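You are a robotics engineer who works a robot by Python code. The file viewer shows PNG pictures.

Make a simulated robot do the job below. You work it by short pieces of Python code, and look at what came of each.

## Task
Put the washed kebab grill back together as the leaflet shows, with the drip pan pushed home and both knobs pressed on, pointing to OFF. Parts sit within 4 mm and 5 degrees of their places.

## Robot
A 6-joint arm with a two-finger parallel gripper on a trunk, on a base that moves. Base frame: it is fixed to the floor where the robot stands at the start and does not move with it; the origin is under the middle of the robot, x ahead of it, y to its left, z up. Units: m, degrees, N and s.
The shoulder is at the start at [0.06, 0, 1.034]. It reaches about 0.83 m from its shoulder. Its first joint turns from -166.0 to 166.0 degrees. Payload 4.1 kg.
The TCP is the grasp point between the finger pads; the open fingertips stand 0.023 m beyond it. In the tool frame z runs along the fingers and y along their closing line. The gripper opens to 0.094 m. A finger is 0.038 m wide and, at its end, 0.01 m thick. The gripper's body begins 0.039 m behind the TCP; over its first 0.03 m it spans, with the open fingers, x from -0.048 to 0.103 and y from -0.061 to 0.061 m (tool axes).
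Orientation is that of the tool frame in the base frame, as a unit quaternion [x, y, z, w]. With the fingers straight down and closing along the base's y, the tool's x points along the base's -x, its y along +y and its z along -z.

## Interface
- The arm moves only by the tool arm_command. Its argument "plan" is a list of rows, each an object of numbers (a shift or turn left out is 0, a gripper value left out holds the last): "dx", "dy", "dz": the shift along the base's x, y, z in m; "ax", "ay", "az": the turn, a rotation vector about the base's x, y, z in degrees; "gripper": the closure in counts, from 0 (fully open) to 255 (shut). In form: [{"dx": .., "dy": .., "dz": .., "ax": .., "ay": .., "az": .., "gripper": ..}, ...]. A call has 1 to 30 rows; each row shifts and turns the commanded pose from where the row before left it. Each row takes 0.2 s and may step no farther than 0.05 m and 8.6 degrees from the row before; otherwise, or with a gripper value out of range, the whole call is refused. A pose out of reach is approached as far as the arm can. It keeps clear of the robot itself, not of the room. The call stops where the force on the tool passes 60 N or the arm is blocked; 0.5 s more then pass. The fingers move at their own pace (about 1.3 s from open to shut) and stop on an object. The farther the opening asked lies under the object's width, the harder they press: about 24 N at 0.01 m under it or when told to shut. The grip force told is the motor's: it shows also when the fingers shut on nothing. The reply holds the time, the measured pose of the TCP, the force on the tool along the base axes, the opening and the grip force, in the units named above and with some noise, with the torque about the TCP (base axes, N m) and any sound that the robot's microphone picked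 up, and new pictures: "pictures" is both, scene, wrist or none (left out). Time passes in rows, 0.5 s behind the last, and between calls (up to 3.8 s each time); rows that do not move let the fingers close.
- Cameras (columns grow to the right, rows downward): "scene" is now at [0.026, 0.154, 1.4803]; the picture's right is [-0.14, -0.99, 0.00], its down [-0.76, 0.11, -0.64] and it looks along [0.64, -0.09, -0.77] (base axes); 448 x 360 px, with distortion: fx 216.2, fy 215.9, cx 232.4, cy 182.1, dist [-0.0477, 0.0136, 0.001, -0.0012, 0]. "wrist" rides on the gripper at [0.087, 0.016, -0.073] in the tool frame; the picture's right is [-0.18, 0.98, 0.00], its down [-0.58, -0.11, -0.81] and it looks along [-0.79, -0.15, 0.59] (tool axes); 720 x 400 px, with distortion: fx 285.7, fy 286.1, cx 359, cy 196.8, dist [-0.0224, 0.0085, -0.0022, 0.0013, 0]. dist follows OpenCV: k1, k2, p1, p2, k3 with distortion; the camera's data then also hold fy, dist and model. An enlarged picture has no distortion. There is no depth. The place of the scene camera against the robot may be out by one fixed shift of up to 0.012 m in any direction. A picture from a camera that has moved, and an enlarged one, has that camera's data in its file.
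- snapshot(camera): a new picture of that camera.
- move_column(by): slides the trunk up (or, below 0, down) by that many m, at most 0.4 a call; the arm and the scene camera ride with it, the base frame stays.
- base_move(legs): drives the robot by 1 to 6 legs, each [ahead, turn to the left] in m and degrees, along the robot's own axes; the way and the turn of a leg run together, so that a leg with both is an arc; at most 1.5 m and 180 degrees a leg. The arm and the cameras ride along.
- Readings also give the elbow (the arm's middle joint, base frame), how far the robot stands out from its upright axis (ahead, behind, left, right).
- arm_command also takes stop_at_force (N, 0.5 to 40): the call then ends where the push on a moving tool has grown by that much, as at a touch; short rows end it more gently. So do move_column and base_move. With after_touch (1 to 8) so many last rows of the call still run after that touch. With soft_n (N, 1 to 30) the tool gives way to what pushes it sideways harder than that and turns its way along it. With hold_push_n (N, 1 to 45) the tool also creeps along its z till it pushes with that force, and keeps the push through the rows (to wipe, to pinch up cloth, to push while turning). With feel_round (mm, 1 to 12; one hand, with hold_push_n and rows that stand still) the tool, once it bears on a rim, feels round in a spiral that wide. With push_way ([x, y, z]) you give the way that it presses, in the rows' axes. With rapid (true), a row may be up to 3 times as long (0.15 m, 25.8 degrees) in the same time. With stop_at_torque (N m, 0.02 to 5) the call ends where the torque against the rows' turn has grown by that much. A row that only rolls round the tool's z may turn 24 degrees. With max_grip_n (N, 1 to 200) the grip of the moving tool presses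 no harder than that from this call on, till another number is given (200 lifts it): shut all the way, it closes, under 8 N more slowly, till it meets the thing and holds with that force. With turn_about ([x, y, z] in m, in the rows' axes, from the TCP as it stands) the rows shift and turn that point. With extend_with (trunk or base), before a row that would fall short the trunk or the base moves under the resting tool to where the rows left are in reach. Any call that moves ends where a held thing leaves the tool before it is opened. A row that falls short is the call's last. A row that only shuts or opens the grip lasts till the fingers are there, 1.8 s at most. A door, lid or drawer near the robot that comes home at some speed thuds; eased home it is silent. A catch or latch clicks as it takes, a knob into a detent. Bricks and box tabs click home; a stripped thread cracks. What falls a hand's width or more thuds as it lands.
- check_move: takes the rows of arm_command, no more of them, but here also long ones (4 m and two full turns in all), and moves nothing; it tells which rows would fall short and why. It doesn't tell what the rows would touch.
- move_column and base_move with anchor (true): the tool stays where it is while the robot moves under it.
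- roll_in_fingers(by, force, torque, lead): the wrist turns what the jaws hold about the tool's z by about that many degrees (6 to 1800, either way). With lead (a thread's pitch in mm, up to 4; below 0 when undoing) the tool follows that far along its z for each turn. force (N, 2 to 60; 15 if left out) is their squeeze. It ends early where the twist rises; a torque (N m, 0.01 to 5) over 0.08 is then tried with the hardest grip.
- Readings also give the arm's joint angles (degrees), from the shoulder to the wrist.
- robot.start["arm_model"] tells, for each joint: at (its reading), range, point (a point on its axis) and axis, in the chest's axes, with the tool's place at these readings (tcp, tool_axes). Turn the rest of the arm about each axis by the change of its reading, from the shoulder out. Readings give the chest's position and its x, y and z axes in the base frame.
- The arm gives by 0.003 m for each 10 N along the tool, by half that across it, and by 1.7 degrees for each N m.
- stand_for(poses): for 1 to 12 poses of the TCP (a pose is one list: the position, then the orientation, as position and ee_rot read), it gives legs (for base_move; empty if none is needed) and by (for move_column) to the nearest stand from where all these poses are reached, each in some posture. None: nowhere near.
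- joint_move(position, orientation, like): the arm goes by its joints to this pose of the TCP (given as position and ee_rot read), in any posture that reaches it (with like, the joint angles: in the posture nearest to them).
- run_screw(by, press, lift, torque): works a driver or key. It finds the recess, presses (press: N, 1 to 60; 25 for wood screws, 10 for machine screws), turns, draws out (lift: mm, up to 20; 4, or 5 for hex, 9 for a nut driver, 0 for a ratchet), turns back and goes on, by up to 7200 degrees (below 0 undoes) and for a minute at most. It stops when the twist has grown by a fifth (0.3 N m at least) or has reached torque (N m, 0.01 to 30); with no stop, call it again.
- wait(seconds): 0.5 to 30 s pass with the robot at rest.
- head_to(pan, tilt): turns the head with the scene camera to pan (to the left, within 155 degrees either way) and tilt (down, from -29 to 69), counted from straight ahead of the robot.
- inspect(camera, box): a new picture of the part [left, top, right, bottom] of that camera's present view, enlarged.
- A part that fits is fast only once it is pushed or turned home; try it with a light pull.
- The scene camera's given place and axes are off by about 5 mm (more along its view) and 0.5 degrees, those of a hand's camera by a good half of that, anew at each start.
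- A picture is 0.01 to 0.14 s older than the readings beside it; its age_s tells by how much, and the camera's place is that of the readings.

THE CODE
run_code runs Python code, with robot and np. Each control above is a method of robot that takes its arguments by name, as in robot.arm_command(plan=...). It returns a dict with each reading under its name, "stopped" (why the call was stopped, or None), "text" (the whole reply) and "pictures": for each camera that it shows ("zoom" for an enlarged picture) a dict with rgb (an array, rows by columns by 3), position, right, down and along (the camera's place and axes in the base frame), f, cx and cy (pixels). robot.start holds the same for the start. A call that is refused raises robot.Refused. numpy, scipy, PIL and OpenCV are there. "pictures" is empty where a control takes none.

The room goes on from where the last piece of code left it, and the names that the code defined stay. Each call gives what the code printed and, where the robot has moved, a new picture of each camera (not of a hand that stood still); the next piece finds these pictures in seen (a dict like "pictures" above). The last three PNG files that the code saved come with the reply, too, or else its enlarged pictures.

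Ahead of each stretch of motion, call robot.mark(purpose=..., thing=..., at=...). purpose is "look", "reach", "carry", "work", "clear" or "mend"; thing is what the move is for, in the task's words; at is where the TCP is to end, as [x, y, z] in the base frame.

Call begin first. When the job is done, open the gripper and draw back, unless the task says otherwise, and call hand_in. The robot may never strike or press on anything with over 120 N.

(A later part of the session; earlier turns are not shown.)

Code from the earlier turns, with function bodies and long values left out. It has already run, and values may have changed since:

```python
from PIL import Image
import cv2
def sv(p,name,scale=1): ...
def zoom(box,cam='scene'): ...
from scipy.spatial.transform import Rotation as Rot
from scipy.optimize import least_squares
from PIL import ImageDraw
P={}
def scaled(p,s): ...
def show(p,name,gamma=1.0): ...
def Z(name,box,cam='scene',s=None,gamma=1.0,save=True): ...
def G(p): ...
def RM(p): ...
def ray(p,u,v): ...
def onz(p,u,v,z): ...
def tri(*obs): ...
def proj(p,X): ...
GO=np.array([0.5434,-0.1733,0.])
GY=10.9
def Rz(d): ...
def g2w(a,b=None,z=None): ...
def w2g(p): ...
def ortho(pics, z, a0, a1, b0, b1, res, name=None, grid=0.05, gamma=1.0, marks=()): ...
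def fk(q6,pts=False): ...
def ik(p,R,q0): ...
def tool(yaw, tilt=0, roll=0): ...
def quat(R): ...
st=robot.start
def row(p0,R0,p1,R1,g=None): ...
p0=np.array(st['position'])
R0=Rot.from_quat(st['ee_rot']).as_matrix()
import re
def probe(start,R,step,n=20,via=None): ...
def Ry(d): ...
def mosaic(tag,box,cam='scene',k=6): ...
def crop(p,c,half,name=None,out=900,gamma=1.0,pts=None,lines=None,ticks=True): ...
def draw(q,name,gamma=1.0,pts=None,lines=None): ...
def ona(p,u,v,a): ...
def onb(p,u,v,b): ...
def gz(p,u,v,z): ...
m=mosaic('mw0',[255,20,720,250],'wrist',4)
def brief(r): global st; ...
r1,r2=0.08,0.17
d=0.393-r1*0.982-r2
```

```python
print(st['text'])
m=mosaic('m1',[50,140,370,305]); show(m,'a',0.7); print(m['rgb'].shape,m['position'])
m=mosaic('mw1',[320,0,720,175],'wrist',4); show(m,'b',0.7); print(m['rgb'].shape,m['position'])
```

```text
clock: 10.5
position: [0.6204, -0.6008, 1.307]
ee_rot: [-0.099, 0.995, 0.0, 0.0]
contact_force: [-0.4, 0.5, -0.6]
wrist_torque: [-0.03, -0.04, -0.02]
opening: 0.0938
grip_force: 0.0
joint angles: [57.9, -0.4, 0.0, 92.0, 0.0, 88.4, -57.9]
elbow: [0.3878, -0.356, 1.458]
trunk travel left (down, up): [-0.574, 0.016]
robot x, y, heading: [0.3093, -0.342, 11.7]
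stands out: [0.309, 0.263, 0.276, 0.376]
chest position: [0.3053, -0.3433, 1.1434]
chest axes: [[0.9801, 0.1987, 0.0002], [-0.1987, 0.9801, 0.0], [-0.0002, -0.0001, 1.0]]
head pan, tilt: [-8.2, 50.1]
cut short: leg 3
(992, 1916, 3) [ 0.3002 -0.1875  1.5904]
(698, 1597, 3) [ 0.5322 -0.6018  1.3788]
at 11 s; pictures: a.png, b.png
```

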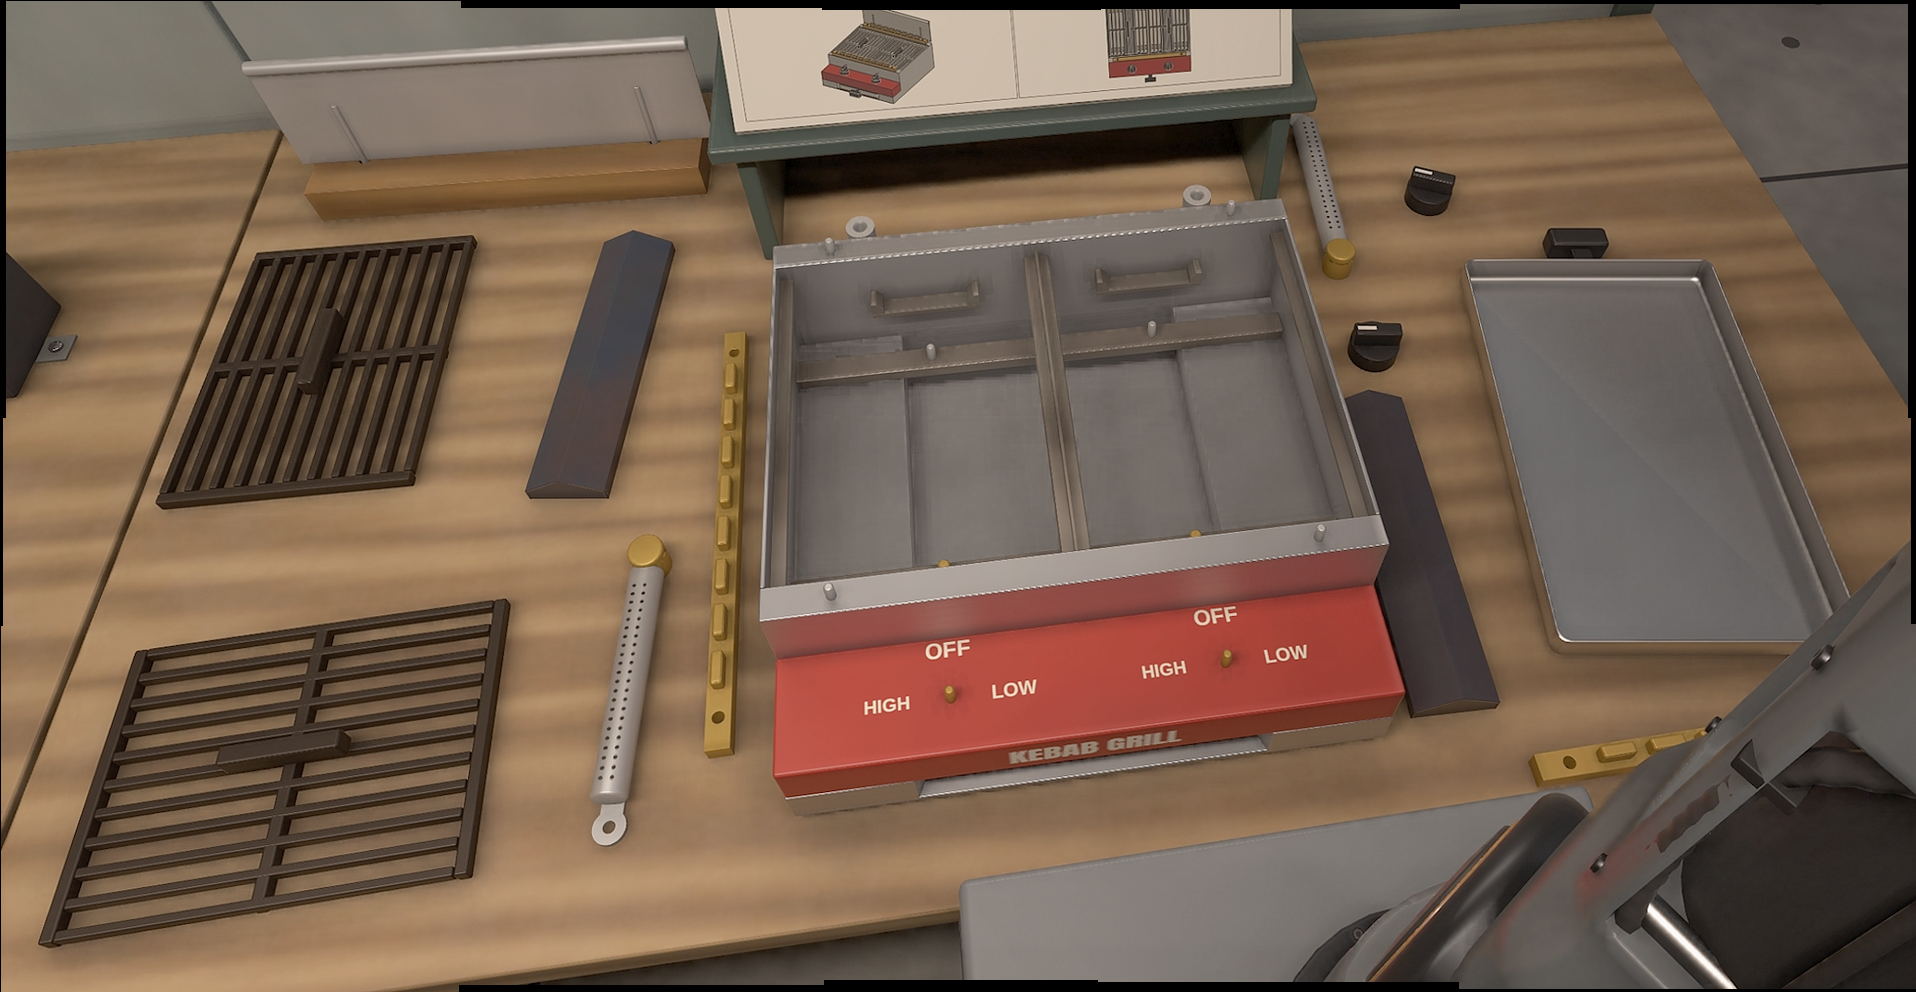

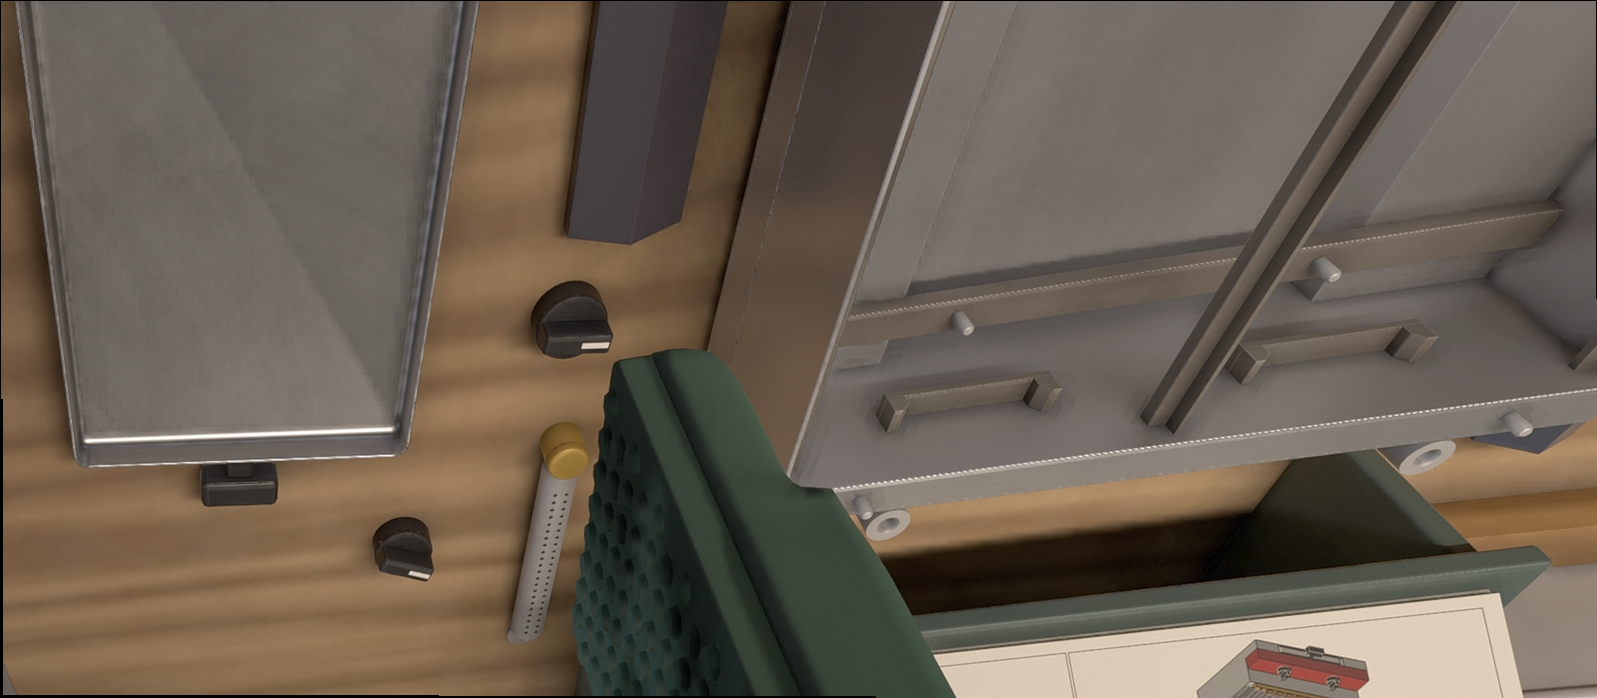

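```python
OBS={}
def ob(n,*a):
    OBS.setdefault(n,{})
    for p,u,v in a: OBS[n][p]=(u,v)
ob('sockL',('m0',701,198),('m1',860,227),('mw1',1427,457))
ob('sockR',('m0',977,146),('m1',1197,196),('mw1',888,525))
ob('pinBL',('m0',685,204),('m1',829,242),('mw1',1525,429))
ob('pinBR',('m0',1015,141),('m1',1232,204),('mw1',860,512))
ob('bpinL',('m0',773,303),('m1',931,347),('mw1',1333,275))
ob('bpinR',('m0',954,264),('m1',1152,324),('mw1',967,329),('w_r',924,463))
ob('pinFL',('m0',820,422),('m1',828,588),('w_l',633,361))
ob('pinFR',('m0',1199,333),('m1',1322,528),('w_r',732,396))
ob('stemL',('m0',926,505),('m1',950,689))
ob('stemR',('m0',1140,450),('m1',1228,653),('w_r',840,197))
ob('eyeA',('m0',629,698),('m1',609,827),('w_l',825,77))
ob('railA1',('m0',691,604),('m1',718,717),('w_l',699,184))
ob('railA2',('m0',572,357),('m1',734,353))
ob('railB1',('m0',1397,525),('m1',1569,762),('w_r',312,84))
ob('markA',('m0',1114,153),('m1',1423,172),('mw1',420,575))
ob('markB',('m1',1367,328),('mw1',595,346),('w_r',627,466))
ob('capB',('m1',1340,251),('mw1',566,458),('w_r',660,517))
ob('capA',('m0',571,497),('m1',646,551),('w_l',745,286))
ob('redFL',('m0',801,592),('m1',775,776),('w_l',683,192))
ob('redFR',('m0',1281,463),('m1',1404,692),('w_r',577,185))
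ob('rimFL',('m0',766,459),('m1',761,620),('w_l',698,327))
ob('rimFR',('m0',1249,344),('m1',1388,544),('w_r',632,379))
ob('rimBL',('m0',633,220),('m1',774,247))
ob('rimBR',('m0',1049,140),('m1',1282,199))
ob('tentB_FR',('m0',1325,505),('m1',1497,708),('w_r',414,110))
ob('tentA_ridgeB',('m0',438,278),('m1',633,231))
ob('tentA_ridgeF',('m0',466,460),('m1',565,481))
VIEW={'m0':('s0',0),'m1':('s1',1),'w_r':('w0',0),'w_l':('w0',0),'mw1':('w1',1)}   # picture -> (shot, stand)
CAL={'scene':np.zeros(6),'wrist':np.zeros(6)}
def corr(p,cal=None,stand=None,shot=None):
    p=G(p); q=dict(p.get('raw',p)); q['raw']=p.get('raw',p); c=CAL[q['cam']] if cal is None else cal
    if shot is not None: c=c+shot
    R=RM(q); U,_,Vt=np.linalg.svd(R); R=U@Vt
    pos=q['position']+R@c[:3]; R=R@Rot.from_rotvec(np.radians(c[3:])).as_matrix()
    if stand is not None:
        Y=Rz(stand[2]); pos=Y@(pos-GO)+GO+np.array([stand[0],stand[1],0]); R=Y@R
    q['position']=pos;q['right'],q['down'],q['along']=R.T
    return q
def BA(ref,verbose=True,sig_stand=(0.002,0.002,0.15),extra=None):
    names=[n for n in OBS if len(OBS[n])>=2]; shots=sorted({v[0] for v in VIEW.values()}); stands=sorted({v[1] for v in VIEW.values()}-{ref})
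    X0=np.array([tri(*[(G(p).get('raw',G(p)),*uv) for p,uv in OBS[n].items()])[0] for n in names])
    ns,nt=len(shots),len(stands)
    def unpack(x):
        cal={'scene':x[:6],'wrist':x[6:12]}; sh=dict(zip(shots,x[12:12+6*ns].reshape(-1,6))); sd=dict(zip(stands,x[12+6*ns:12+6*ns+3*nt].reshape(-1,3))); sd[ref]=np.zeros(3)
        return cal,sh,sd,x[12+6*ns+3*nt:].reshape(-1,3)
    per={p:([i for i,n in enumerate(names) if p in OBS[n]],np.array([OBS[n][p] for n in names if p in OBS[n]])) for p in VIEW}
    def res(x,det=False):
        cal,sh,sd,X=unpack(x); out=[];D={}
        for p,(s,t) in VIEW.items():
            ii,uv=per[p]
            if not ii: continue
            q=corr(p,cal[G(p)['cam']],sd[t],sh[s]); dep=((X[ii]-q['position'])@q['along'])[:,None]
            e=(proj(q,X[ii])-uv); mm=e*dep/q['f']; D[p]=(ii,mm*1000,q)
            out.append((mm/np.hypot(0.0003,0.8*dep/q['f'])).ravel())
        if det: return D
        out+=[cal['scene']/[.008,.008,.01,.5,.5,.5],cal['wrist']/[.003,.003,.004,.3,.3,.3]]
        out+=[sh[s]/[.0004,.0004,.0004,.06,.06,.06] for s in shots]+[sd[t]/sig_stand for t in stands]
        if extra: out.append(extra(dict(zip(names,X))))
        return np.concatenate(out)
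    x0=np.r_[np.zeros(12+6*ns+3*nt),X0.ravel()]
    s=least_squares(res,x0,x_scale='jac',loss='soft_l1',f_scale=2.)
    cal,sh,sd,X=unpack(s.x); D=res(s.x,True); cov=np.linalg.pinv(s.jac.T@s.jac); sg=np.sqrt(np.diag(cov))
    if verbose:
        print('cost',s.cost,'\nscene',cal['scene'],sg[:6],'\nwrist',cal['wrist'],sg[6:12],'\nstands',sd)
        for p,(ii,mm,q) in D.items(): print(p,'rms %.2f'%np.sqrt((mm**2).mean()),[(names[i],m.round(1).tolist()) for i,m in zip(ii,mm) if np.abs(m).max()>1.2])
    return cal,sd,dict(zip(names,X)),{p:d[2] for p,d in D.items()}
cal,sd,LM,Q=BA(1)
for n,X in LM.items(): print(n,w2g(X))
```

```text
cost 27.359750984186245 
scene [-0.0063 -0.0021 -0.0046 -0.0205  0.2263 -0.1955] [0.0035 0.0032 0.0042 0.193  0.2168 0.1992] 
wrist [-0.0007 -0.0003  0.0009 -0.0585  0.0588  0.0716] [0.0029 0.0028 0.0037 0.1981 0.2231 0.2006] 
stands {0: array([ 0.0003, -0.0004,  0.0828]), 1: array([0., 0., 0.])}
m0 rms 0.43 [('pinBR', [-0.0, 1.2])]
m1 rms 0.35 []
w_r rms 0.40 [('tentB_FR', [-0.4, 1.5])]
w_l rms 0.29 []
mw1 rms 0.30 []
sockL [0.3535 0.1188 0.9342]
sockR [ 0.3537 -0.1207  0.9332]
pinBL [0.3331 0.1389 0.9449]
pinBR [ 0.3345 -0.1425  0.9423]
bpinL [0.2913 0.0788 0.8691]
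bpinR [ 0.2916 -0.0808  0.8687]
pinFL [0.0794 0.1389 0.9438]
pinFR [ 0.0791 -0.1409  0.9448]
stemL [0.0331 0.0787 0.8948]
stemR [ 0.0326 -0.0812  0.8956]
eyeA [0.0126 0.2901 0.8024]
railA1 [0.0666 0.2272 0.8126]
railA2 [0.3474 0.2311 0.8115]
railB1 [-0.0288 -0.2884  0.8113]
markA [ 0.448  -0.3401  0.8311]
markB [ 0.2957 -0.2487  0.83  ]
capB [ 0.3794 -0.2523  0.8194]
capA [0.1822 0.279  0.8225]
redFL [0.003  0.1782 0.8792]
redFR [ 0.0025 -0.1792  0.8812]
rimFL [0.0706 0.178  0.933 ]
rimFR [ 0.0703 -0.1801  0.9319]
rimBL [0.3424 0.1778 0.934 ]
rimBR [ 0.343  -0.1812  0.9325]
tentB_FR [ 0.0108 -0.2586  0.8026]
tentA_ridgeB [0.4716 0.315  0.8238]
tentA_ridgeF [0.247 0.342 0.819]
at 11 s; pictures: none, as the robot has not moved
```

```python
CAL.update(cal)
for k,q in Q.items(): P[k]=q
H=g2w(0.355,-0.44,0.815)
crop('m1',H,70,'a',gamma=0.55); crop('mw1',H,90,'b',gamma=0.55)
ortho(['m1'],0.822,-0.05,0.42,-0.6,-0.2,0.0005,'c',0.05,0.7)
```

```text
at 11 s; pictures: a.png, b.png, c.png
```

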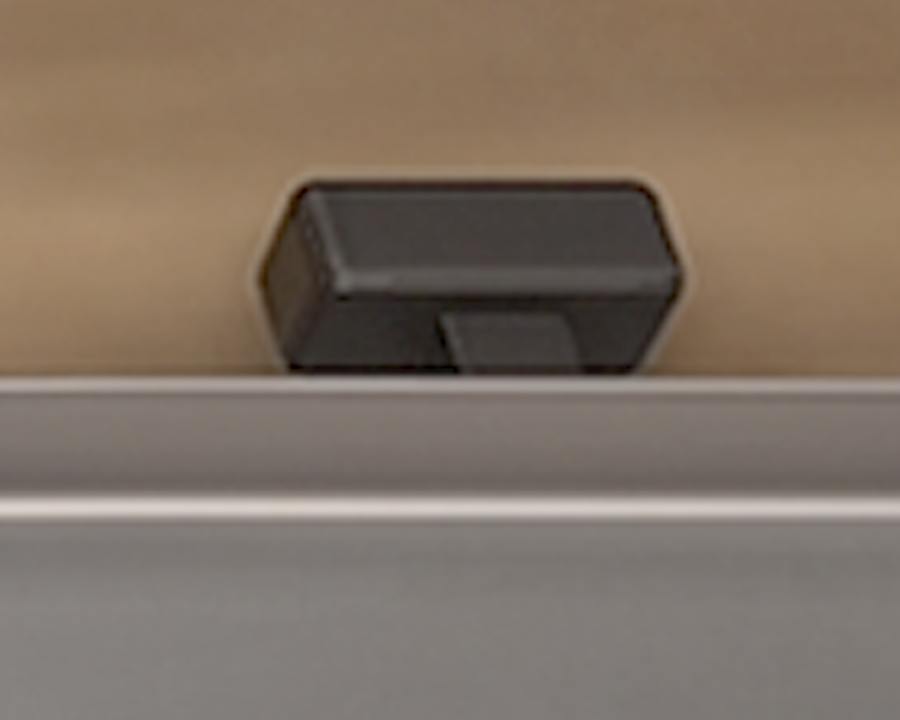

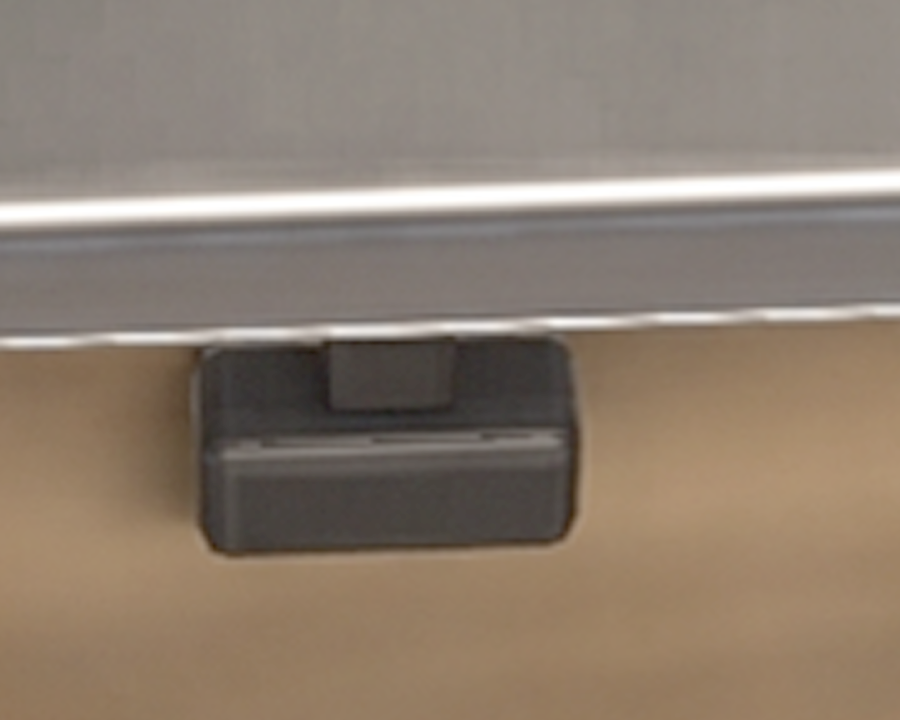

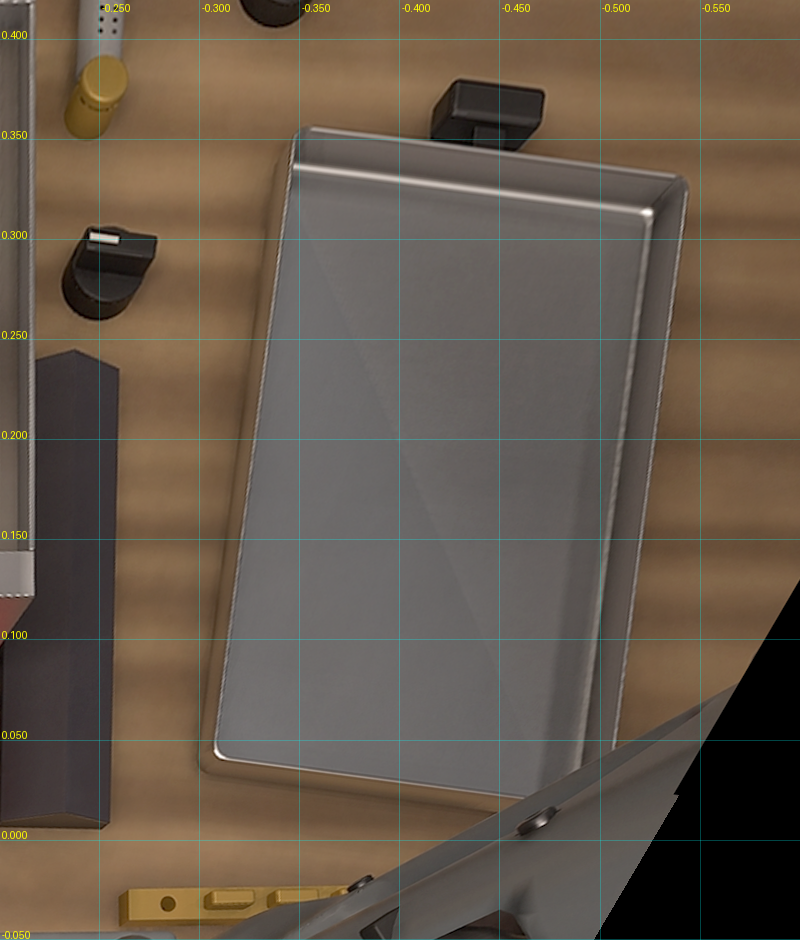

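```python
for n,a,b in [('top centre',(495,228),(392,497)),('near-left top',(342,281),(556,447)),('near-right top',(668,275),(228,458)),('stem L',(441,313),(450,407)),('stem R',(566,313),(331,410))]:
    X,e=tri(('a',*a),('b',*b)); print(n,w2g(X),e)
print('rimL',w2g(tri(('m1',1466,264),('mw1',408,452))[0]),'rimR',w2g(tri(('m1',1712,263),('mw1',75,465))[0]))
ortho(['mw1'],0.82,-0.05,0.42,-0.6,-0.2,0.0005,'a',0.05,0.7)
ortho(['m1'],0.82,-0.05,0.42,-0.6,-0.2,0.0005,'b',0.05,0.7)
ortho(['m0'],0.82,-0.05,0.42,-0.6,-0.2,0.0005,'c',0.05,0.7)
```

```text
top centre [ 0.3689 -0.4491  0.8226] [0.0004 0.0004]
near-left top [ 0.3659 -0.4284  0.82  ] [0.0004 0.0004]
near-right top [ 0.3592 -0.4682  0.8223] [0.0001 0.0001]
stem L [ 0.3611 -0.4407  0.8166] [0.0002 0.0002]
stem R [ 0.3573 -0.4551  0.8188] [0.0003 0.0003]
rimL [ 0.3516 -0.347   0.8247] rimR [ 0.3275 -0.5439  0.8234]
at 11 s; pictures: a.png, b.png, c.png
```

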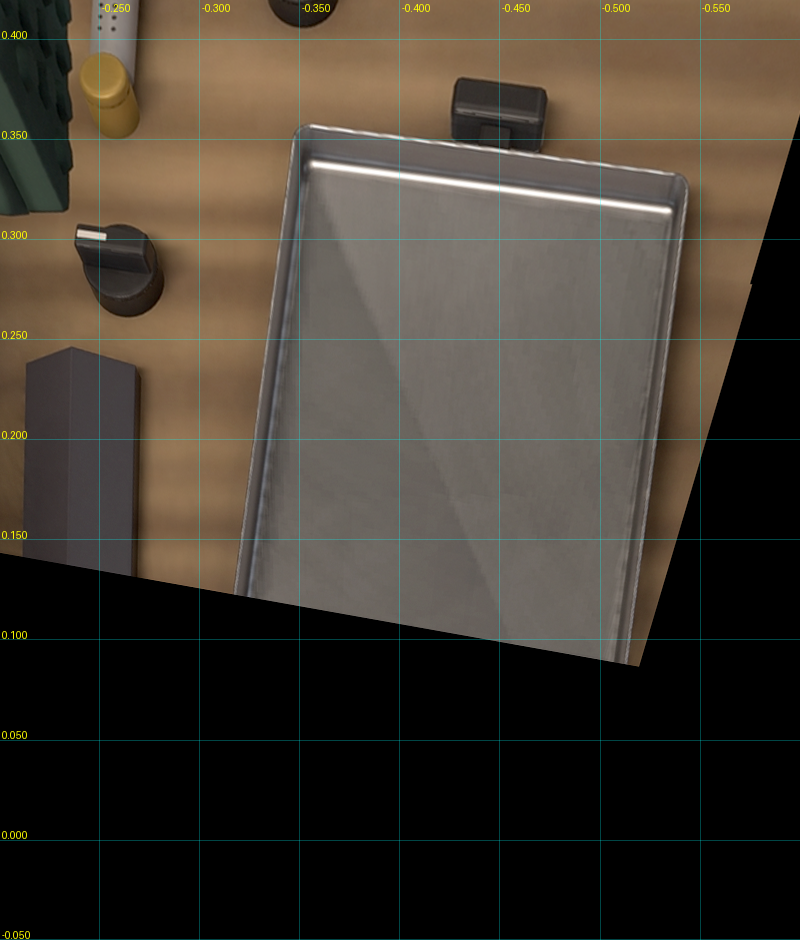

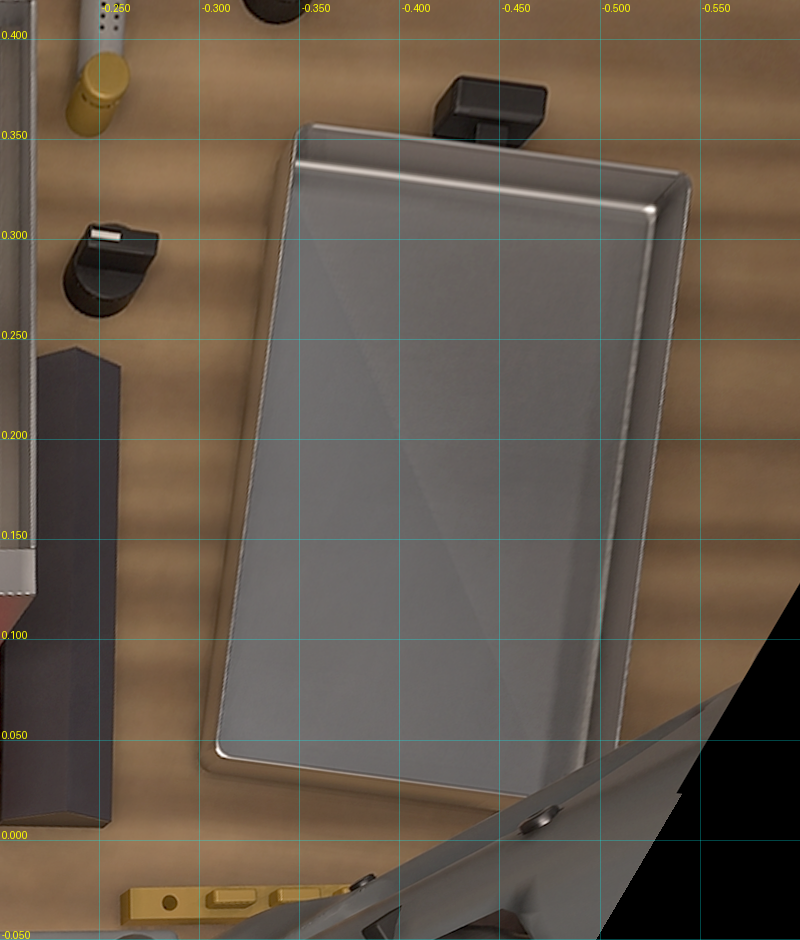

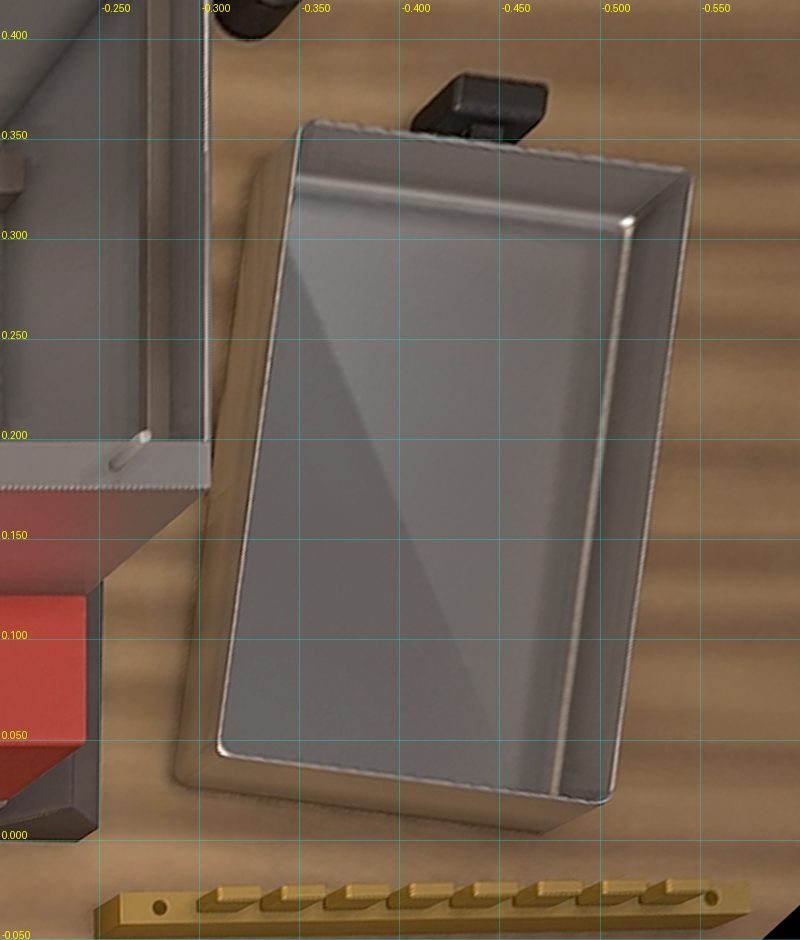

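```python
def Rof(r=None): return Rot.from_quat((r or st)['ee_rot']).as_matrix()
def pose6(r=None,near=None):
    r=r or st; M=Rz(-GY)@Rof(r)
    y,t,ro=Rot.from_matrix(M@np.diag([1.,-1,-1])).as_euler('ZYX',degrees=True)
    y=y+360*round(((near if near is not None else 180)-y)/360)
    return np.r_[w2g(r['position']),y,-t,ro]
def full(w): 
    w=list(w); return np.array(w+[0]*(6-len(w)),float)
CMD=None
def path(w0,wps,v=0.04,wv=7.5,rad=0.04,ease=2.0):
    W=[full(w0)]+[full(w) for w in wps]
    sc=np.array([1/v]*3+[1/wv]*3)
    def L(d): return max(np.linalg.norm(d[:3])/v,np.linalg.norm(d[3:])/wv)
    pts=[W[0]]
    for i in range(1,len(W)-1):
        d0,d1=W[i]-W[i-1],W[i+1]-W[i]
        k0=min(0.5,rad/max(np.linalg.norm(d0[:3]),1e-6));k1=min(0.5,rad/max(np.linalg.norm(d1[:3]),1e-6))
        A,B=W[i]-d0*k0,W[i]+d1*k1
        pts+=[(1-t)**2*A+2*t*(1-t)*W[i]+t*t*B for t in np.linspace(0,1,9)]
    pts.append(W[-1]); pts=np.array(pts)
    s=np.r_[0,np.cumsum([L(d)+1e-9 for d in np.diff(pts,axis=0)])]
    n=max(1,int(np.ceil(s[-1]+ease))) if s[-1]>0.15 else 1
    e=min(ease,n/2) if ease>0 else 0
    t=np.arange(1,n+1,dtype=float)
    if e>0:
        u=np.where(t<e,t*t/(2*e),np.where(t>n-e,(n-e)-(n-t)**2/(2*e),t-e/2))/(n-e)
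    else: u=t/n
    return np.array([np.interp(u*s[-1],s,pts[:,j]) for j in range(6)]).T
def rows_of(w0,poses,grip=None):
    out=[];prev=full(w0)
    for i,w in enumerate(poses):
        g=None if grip is None else (grip(i/(max(len(poses)-1,1))) if callable(grip) else grip)
        out.append(row(g2w(prev[:3]),tool(*prev[3:]),g2w(w[:3]),tool(*w[3:]),g)); prev=w
    return out
def cnt(width): return float(np.clip(255*(1-width/0.094),0,255))
def go(*wps,width=None,v=0.04,wv=7.5,rad=0.04,ease=2.0,dry=False,hold=0,frm=None,**kw):
    global CMD
    w0=frm if frm is not None else CMD
    poses=path(w0,wps,v,wv,rad,ease)
    g=None if width is None else ((lambda u: cnt(width(u))) if callable(width) else cnt(width))
    R=rows_of(w0,poses,g)+[dict(dx=0.)]*hold
    if dry:
        idx=np.unique(np.linspace(0,len(poses)-1,min(30,len(poses))).astype(int))
        print(len(R),'rows;',robot.check_move(plan=rows_of(w0,poses[idx]))['text']); return poses
    for i in range(0,len(R),30):
        r=robot.arm_command(plan=R[i:i+30],**kw)
        if r['stopped']: break
    brief(r)
    tgt=full(wps[-1]); now=pose6(r,tgt[3])
    CMD=tgt if not r['stopped'] else now
    print('   err mm',(now[:3]-tgt[:3])*1000,'deg',now[3:]-tgt[3:])
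    return r
def sync(near=180):
    global CMD
    CMD=pose6(st,near); return CMD
def mark(purpose,thing,w): robot.mark(purpose=purpose,thing=thing,at=g2w(np.array(w[:3],float)).tolist())
print(pose6(),np.abs(tool(*pose6()[3:])-Rof()).max())
PG=(0.3595,-0.4477,0.828,82.8)
mark('reach','drip pan',PG)
brief(robot.base_move(legs=[[0.06,-0.8]])); print(sync())
go((0.3595,-0.4477,0.98,82.8),(0.3595,-0.4477,0.885,82.8),dry=True);
go((0.3595,-0.4477,0.98,82.8),PG,dry=True);
```

```text
[ -0.0052  -0.4343   1.307  180.4642  -0.       0.    ] 5.551115123125783e-17
t 12.1 stop None | tcp_g [ 0.0513 -0.4376  1.3068] yaw 179.8 z_t [ 0.  0. -1.] | F [0.4, -0.5, 0.3] T [0.01, 0.01, 0.02] open 0.0938 grip 0.1
   base_g [-0.2055 -0.1195] h -0.3 chest z 1.1432 q [57.9, -0.4, 0.0, 92.0, 0.0, 88.4, -57.9]
[  0.0513  -0.4376   1.3068 179.7689  -0.       0.    ]
18 rows; every row is in reach
19 rows; every row is in reach
at 12 s; pictures: scene, wrist
```

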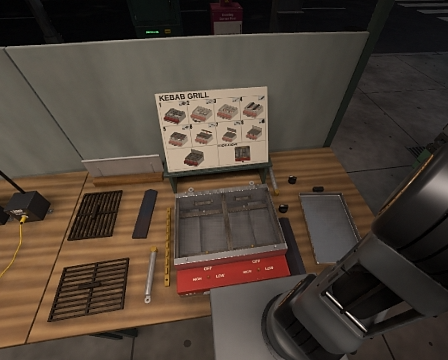

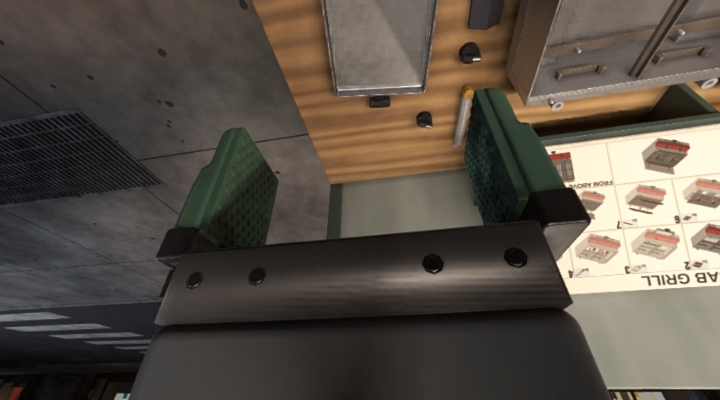

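```python
def mos(tag,box,cam='scene',k=6):
    mosaic(tag,box,cam,k); P[tag]=corr(tag); return P[tag]
def snap(tag,cam='wrist'):
    p=robot.snapshot(camera=cam)['pictures'][cam]; p['cam']=cam; P[tag]=corr(p); return P[tag]
mos('m2',[55,150,365,325]); mos('mw2',[320,0,720,160],'wrist',4)
go((0.3595,-0.4477,0.98,82.8),(0.3595,-0.4477,0.875,82.8),width=0.062,rad=0.08)
mos('mw3',[200,0,560,250],'wrist',3)
hp=[g2w(0.377,-0.45,0.8225),g2w(0.343,-0.4455,0.8225),g2w(0.369,-0.449,0.8225)]
draw('mw3','a',0.7,pts=hp)
c=proj(snap('s','scene'),st['position']); Z('b',[c[0]-45,c[1]-50,c[0]+45,c[1]+25],gamma=0.6)
crop('m2',g2w(0.15,0,0.87),330,'c',1200,gamma=0.7)
```

```text
t 16.2 stop None | tcp_g [ 0.3593 -0.4468  0.8754] yaw 82.7 z_t [ 0.0028 -0.0004 -1.    ] | F [1.0, -0.4, -1.5] T [0.0, -0.01, 0.0] open 0.0623 grip 0.2
   base_g [-0.2055 -0.1195] h -0.3 chest z 1.1432 q [32.7, 69.2, 0.0, 56.7, 0.1, 54.0, 64.3]
   >> joints allow a turn about the tool's z of: [100.0, -230.0]
   err mm [-0.206   0.8983  0.4   ] deg [-0.0518 -0.0052 -0.162 ]
at 16 s; pictures: scene, wrist, a.png, b.png, c.png
```

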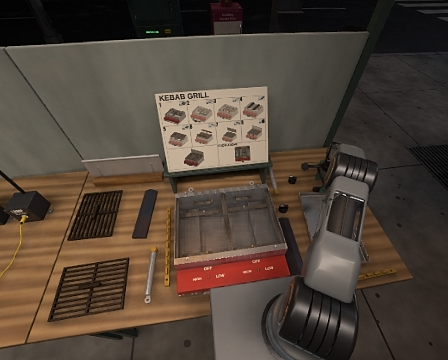

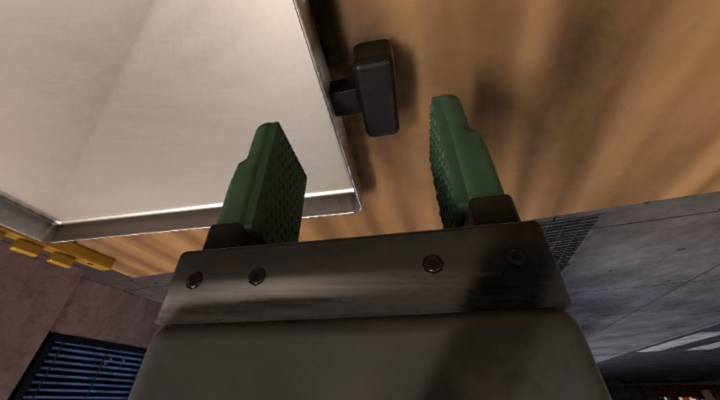

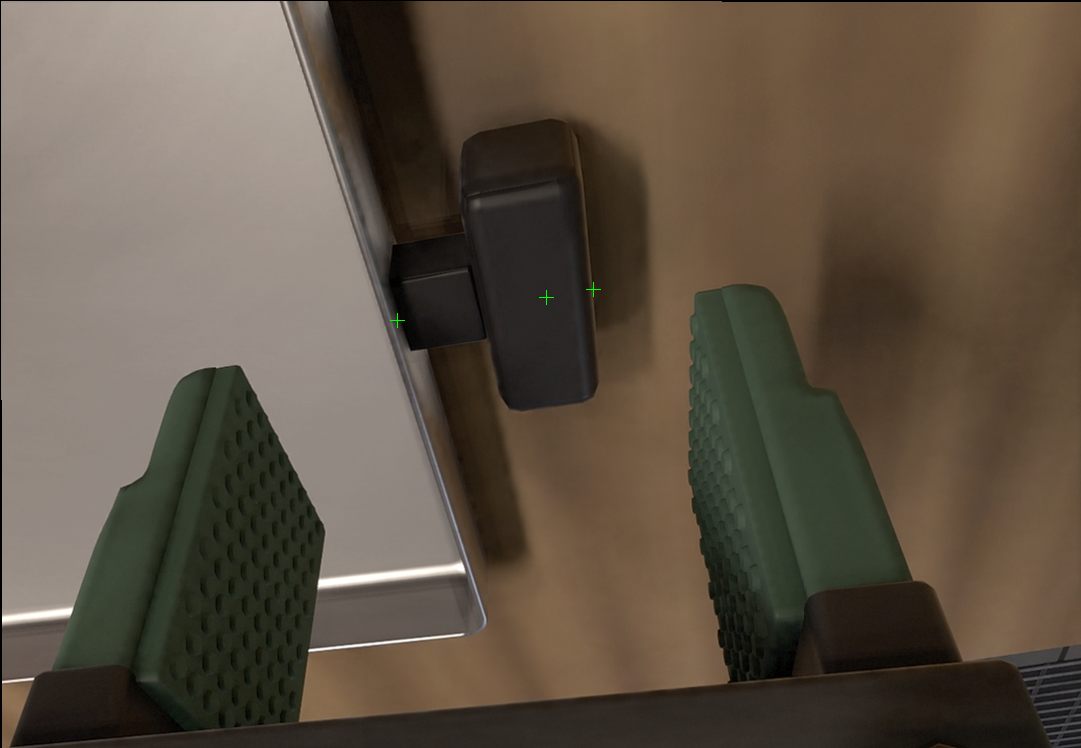

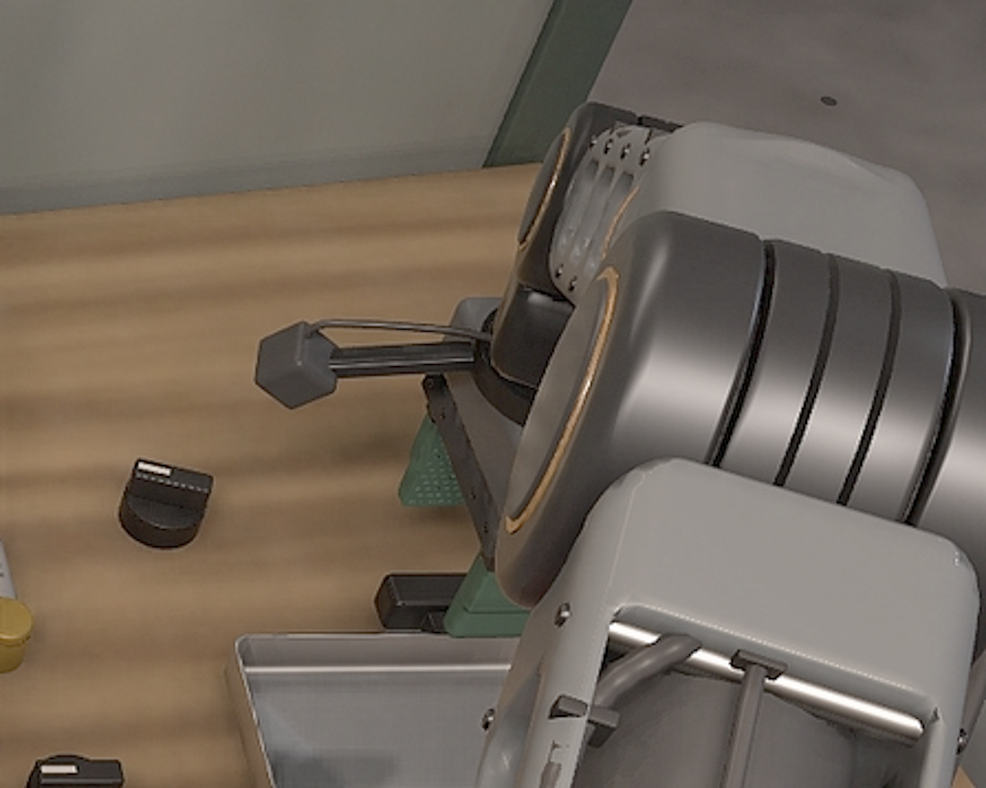

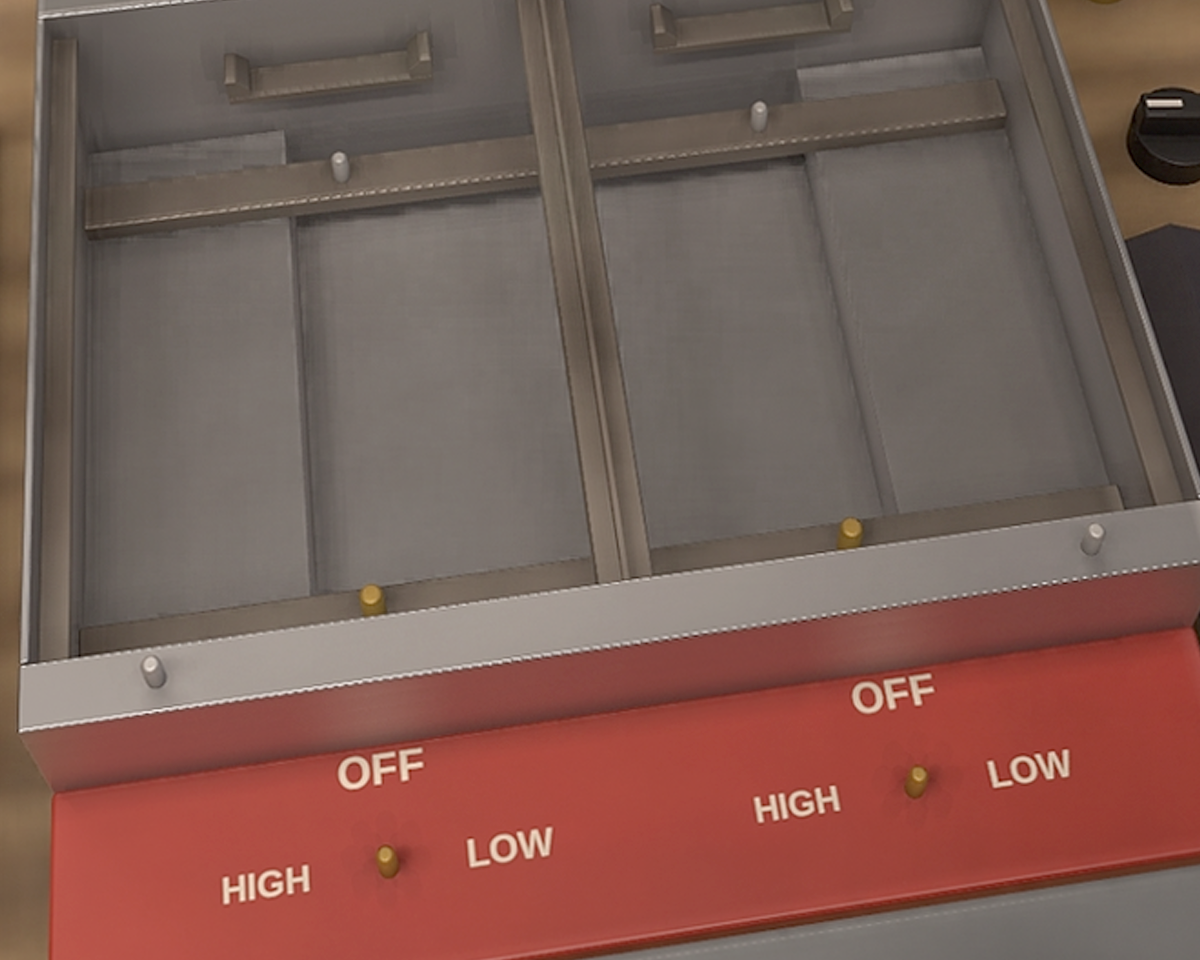

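```python
def toolray(p,u,v,r=None):
    r=r or st; o,d=ray(p,u,v); R=Rof(r); return (o-r['position'])@R,d@R
def tplane(p,u,v,ax,val,r=None):
    o,d=toolray(p,u,v,r); return o+d*(val-o[ax])/d[ax]
st3=st
for n,u,v in (('L near',241,366),('L far',325,530),('R near',697,293),('R far',690,470)):
    print(n,'z=.023',tplane('mw3',u,v,2,0.023),'y',tplane('mw3',u,v,1,np.sign(u-500)*0.0311))
print('pad root',tplane('mw3',137,683,1,-0.0311),tplane('mw3',775,620,1,0.0311))
snap('w3')
for n,u,v in (('plate L',182,254),('plate R',541,222),('plate L2',156,324),('plate R2',572,306),('body L',132,398),('body R',610,398)):
    print(n,[tplane('w3',u,v,0,x).round(4) for x in (0.013,0.019)],tplane('w3',u,v,2,-0.039))
print('finger back',[tplane('mw3',u,v,0,x).round(4) for u,v,x in ((775,300,.018),(808,386,.016),(835,393,.016),(912,580,.012),(938,590,.012),(960,660,.012))])
print('handle',gz('mw3',533,298,.8225),gz('mw3',592,290,.82),gz('mw3',389,318,.8225),gz('mw3',285,5,.8225),gz('mw3',478,585,.8225))
```

```text
L near z=.023 [ 0.0169 -0.033   0.023 ] y [ 0.0198 -0.0311  0.0191]
L far z=.023 [-0.0197 -0.0331  0.023 ] y [-0.0152 -0.0311  0.019 ]
R near z=.023 [0.0171 0.0303 0.023 ] y [0.0136 0.0311 0.0278]
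R far z=.023 [-0.0163  0.0299  0.023 ] y [-0.0245  0.0311  0.0307]
pad root [ 0.0237 -0.0311 -0.0325] [ 0.011   0.0311 -0.0246]
plate L [array([ 0.013 , -0.0594, -0.0332]), array([ 0.019 , -0.0535, -0.0364])] [ 0.0238 -0.0488 -0.039 ]
plate R [array([ 0.013 ,  0.0511, -0.0333]), array([ 0.019 ,  0.0482, -0.0365])] [ 0.0237  0.0459 -0.039 ]
plate L2 [array([ 0.013 , -0.0591, -0.0551]), array([ 0.019 , -0.0532, -0.0565])] [-0.0525 -0.1233 -0.039 ]
plate R2 [array([ 0.013 ,  0.05  , -0.0556]), array([ 0.019 ,  0.0471, -0.057 ])] [-0.0565  0.0831 -0.039 ]
body L [array([ 0.013 , -0.0578, -0.0726]), array([ 0.019 , -0.052 , -0.0727])] [-2.9826 -2.9429 -0.039 ]
body R [array([ 0.013 ,  0.0498, -0.0729]), array([ 0.019 ,  0.0469, -0.073 ])] [-4.762   2.3133 -0.039 ]
finger back [array([0.018 , 0.039 , 0.0179]), array([0.016 , 0.0401, 0.0039]), array([0.016 , 0.0427, 0.0021]), array([ 0.012 ,  0.045 , -0.0221]), array([ 0.012 ,  0.047 , -0.0236]), array([ 0.012 ,  0.0465, -0.0317])]
handle [ 0.3668 -0.4484  0.8225] [ 0.3767 -0.4517  0.82  ] [ 0.3417 -0.4445  0.8225] [ 0.3475 -0.3959  0.8225] [ 0.3324 -0.5245  0.8225]
at 16 s; pictures: none, as the robot has not moved
```

```python
def grip(width=0.,n=1,**kw):
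    r=robot.arm_command(plan=[dict(gripper=cnt(width))]+[dict(dx=0.)]*(n-1),**kw); return brief(r)
go((0.3592,-0.4480,0.8275,82.8),v=0.025)
F0=np.array(robot.wait(seconds=0.5)['contact_force']);print(F0)
grip(0.)
mos('mw4',[200,0,560,250],'wrist',3); show(P['mw4'],'a',0.7)
```

```text
t 17.3 stop None | tcp_g [ 0.3607 -0.4478  0.8263] yaw 82.7 z_t [ 0.0016  0.0012 -1.    ] | F [0.8, -0.1, 0.8] T [0.03, 0.02, 0.01] open 0.0622 grip 0.0
   base_g [-0.2055 -0.1195] h -0.3 chest z 1.1432 q [32.7, 76.3, 0.0, 51.7, 0.1, 51.9, 64.3]
   >> joints allow a turn about the tool's z of: [100.0, -230.0]
   err mm [ 1.5327  0.2083 -1.2   ] deg [-0.0518  0.0784 -0.0836]
[ 0.7 -0.3  0.8]
t 19.0 stop None | tcp_g [ 0.3604 -0.4479  0.8265] yaw 82.6 z_t [ 0.0012 -0.0016 -1.    ] | F [0.7, -0.1, 2.5] T [0.03, 0.04, -0.04] open 0.0378 grip 24.0
   base_g [-0.2055 -0.1195] h -0.3 chest z 1.1432 q [32.7, 76.3, 0.0, 51.7, 0.1, 52.0, 64.4]
   >> mean force: [0.12, -0.05, 1.17]
   >> joints allow a turn about the tool's z of: [100.0, -230.0]
at 19 s; pictures: scene, wrist, a.png
```

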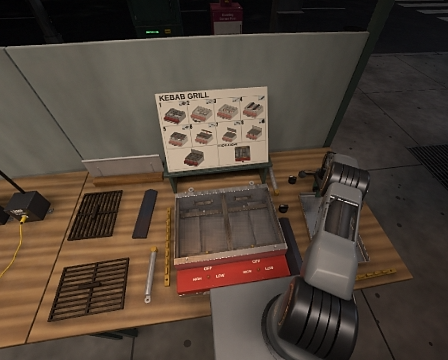

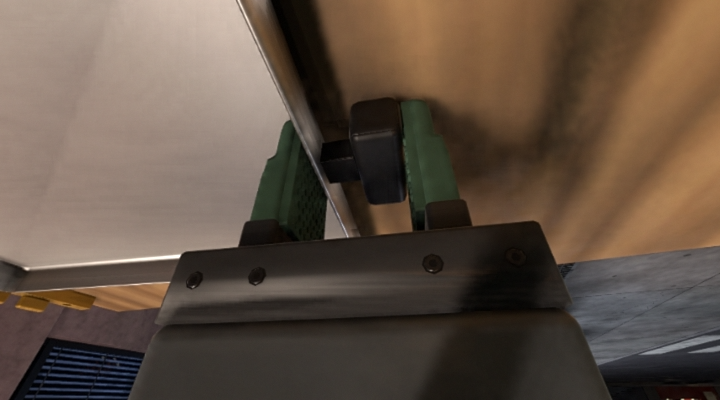

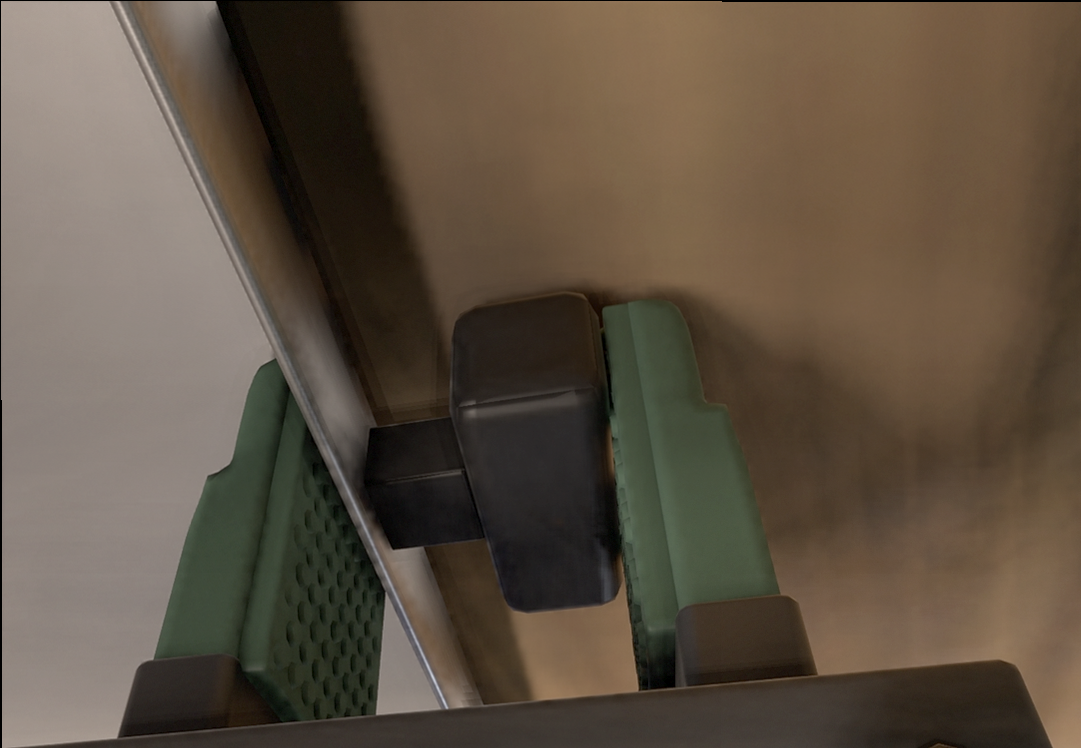

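```python
snap('w4'); st4=st
mark('carry','drip pan',(-0.06,0,0.84))
go((0.3592,-0.4480,0.86,82.8),(0.345,-0.4480,0.92,82.8),v=0.02,hold=3)
snap('w5')
Z('a',[290,175,410,300],gamma=0.7)
im=np.vstack([P['w4']['rgb'],P['w5']['rgb']]); sv(im,'b.png',1.5)
```

```text
t 21.8 stop None | tcp_g [ 0.3444 -0.4481  0.9198] yaw 82.7 z_t [ 0.0016  0.0012 -1.    ] | F [-0.6, 0.0, -3.2] T [0.07, -0.58, 0.01] open 0.0378 grip 24.0
   base_g [-0.2055 -0.1195] h -0.3 chest z 1.1431 q [33.5, 61.4, 0.0, 63.7, 0.1, 54.8, 63.5]
   >> mean force: [0.02, 0.14, -3.24]
   >> joints allow a turn about the tool's z of: [110.0, -230.0]
   err mm [-0.6215 -0.1048 -0.2   ] deg [-0.1353  0.0784 -0.0835]
at 22 s; pictures: scene, wrist, a.png, b.png
```

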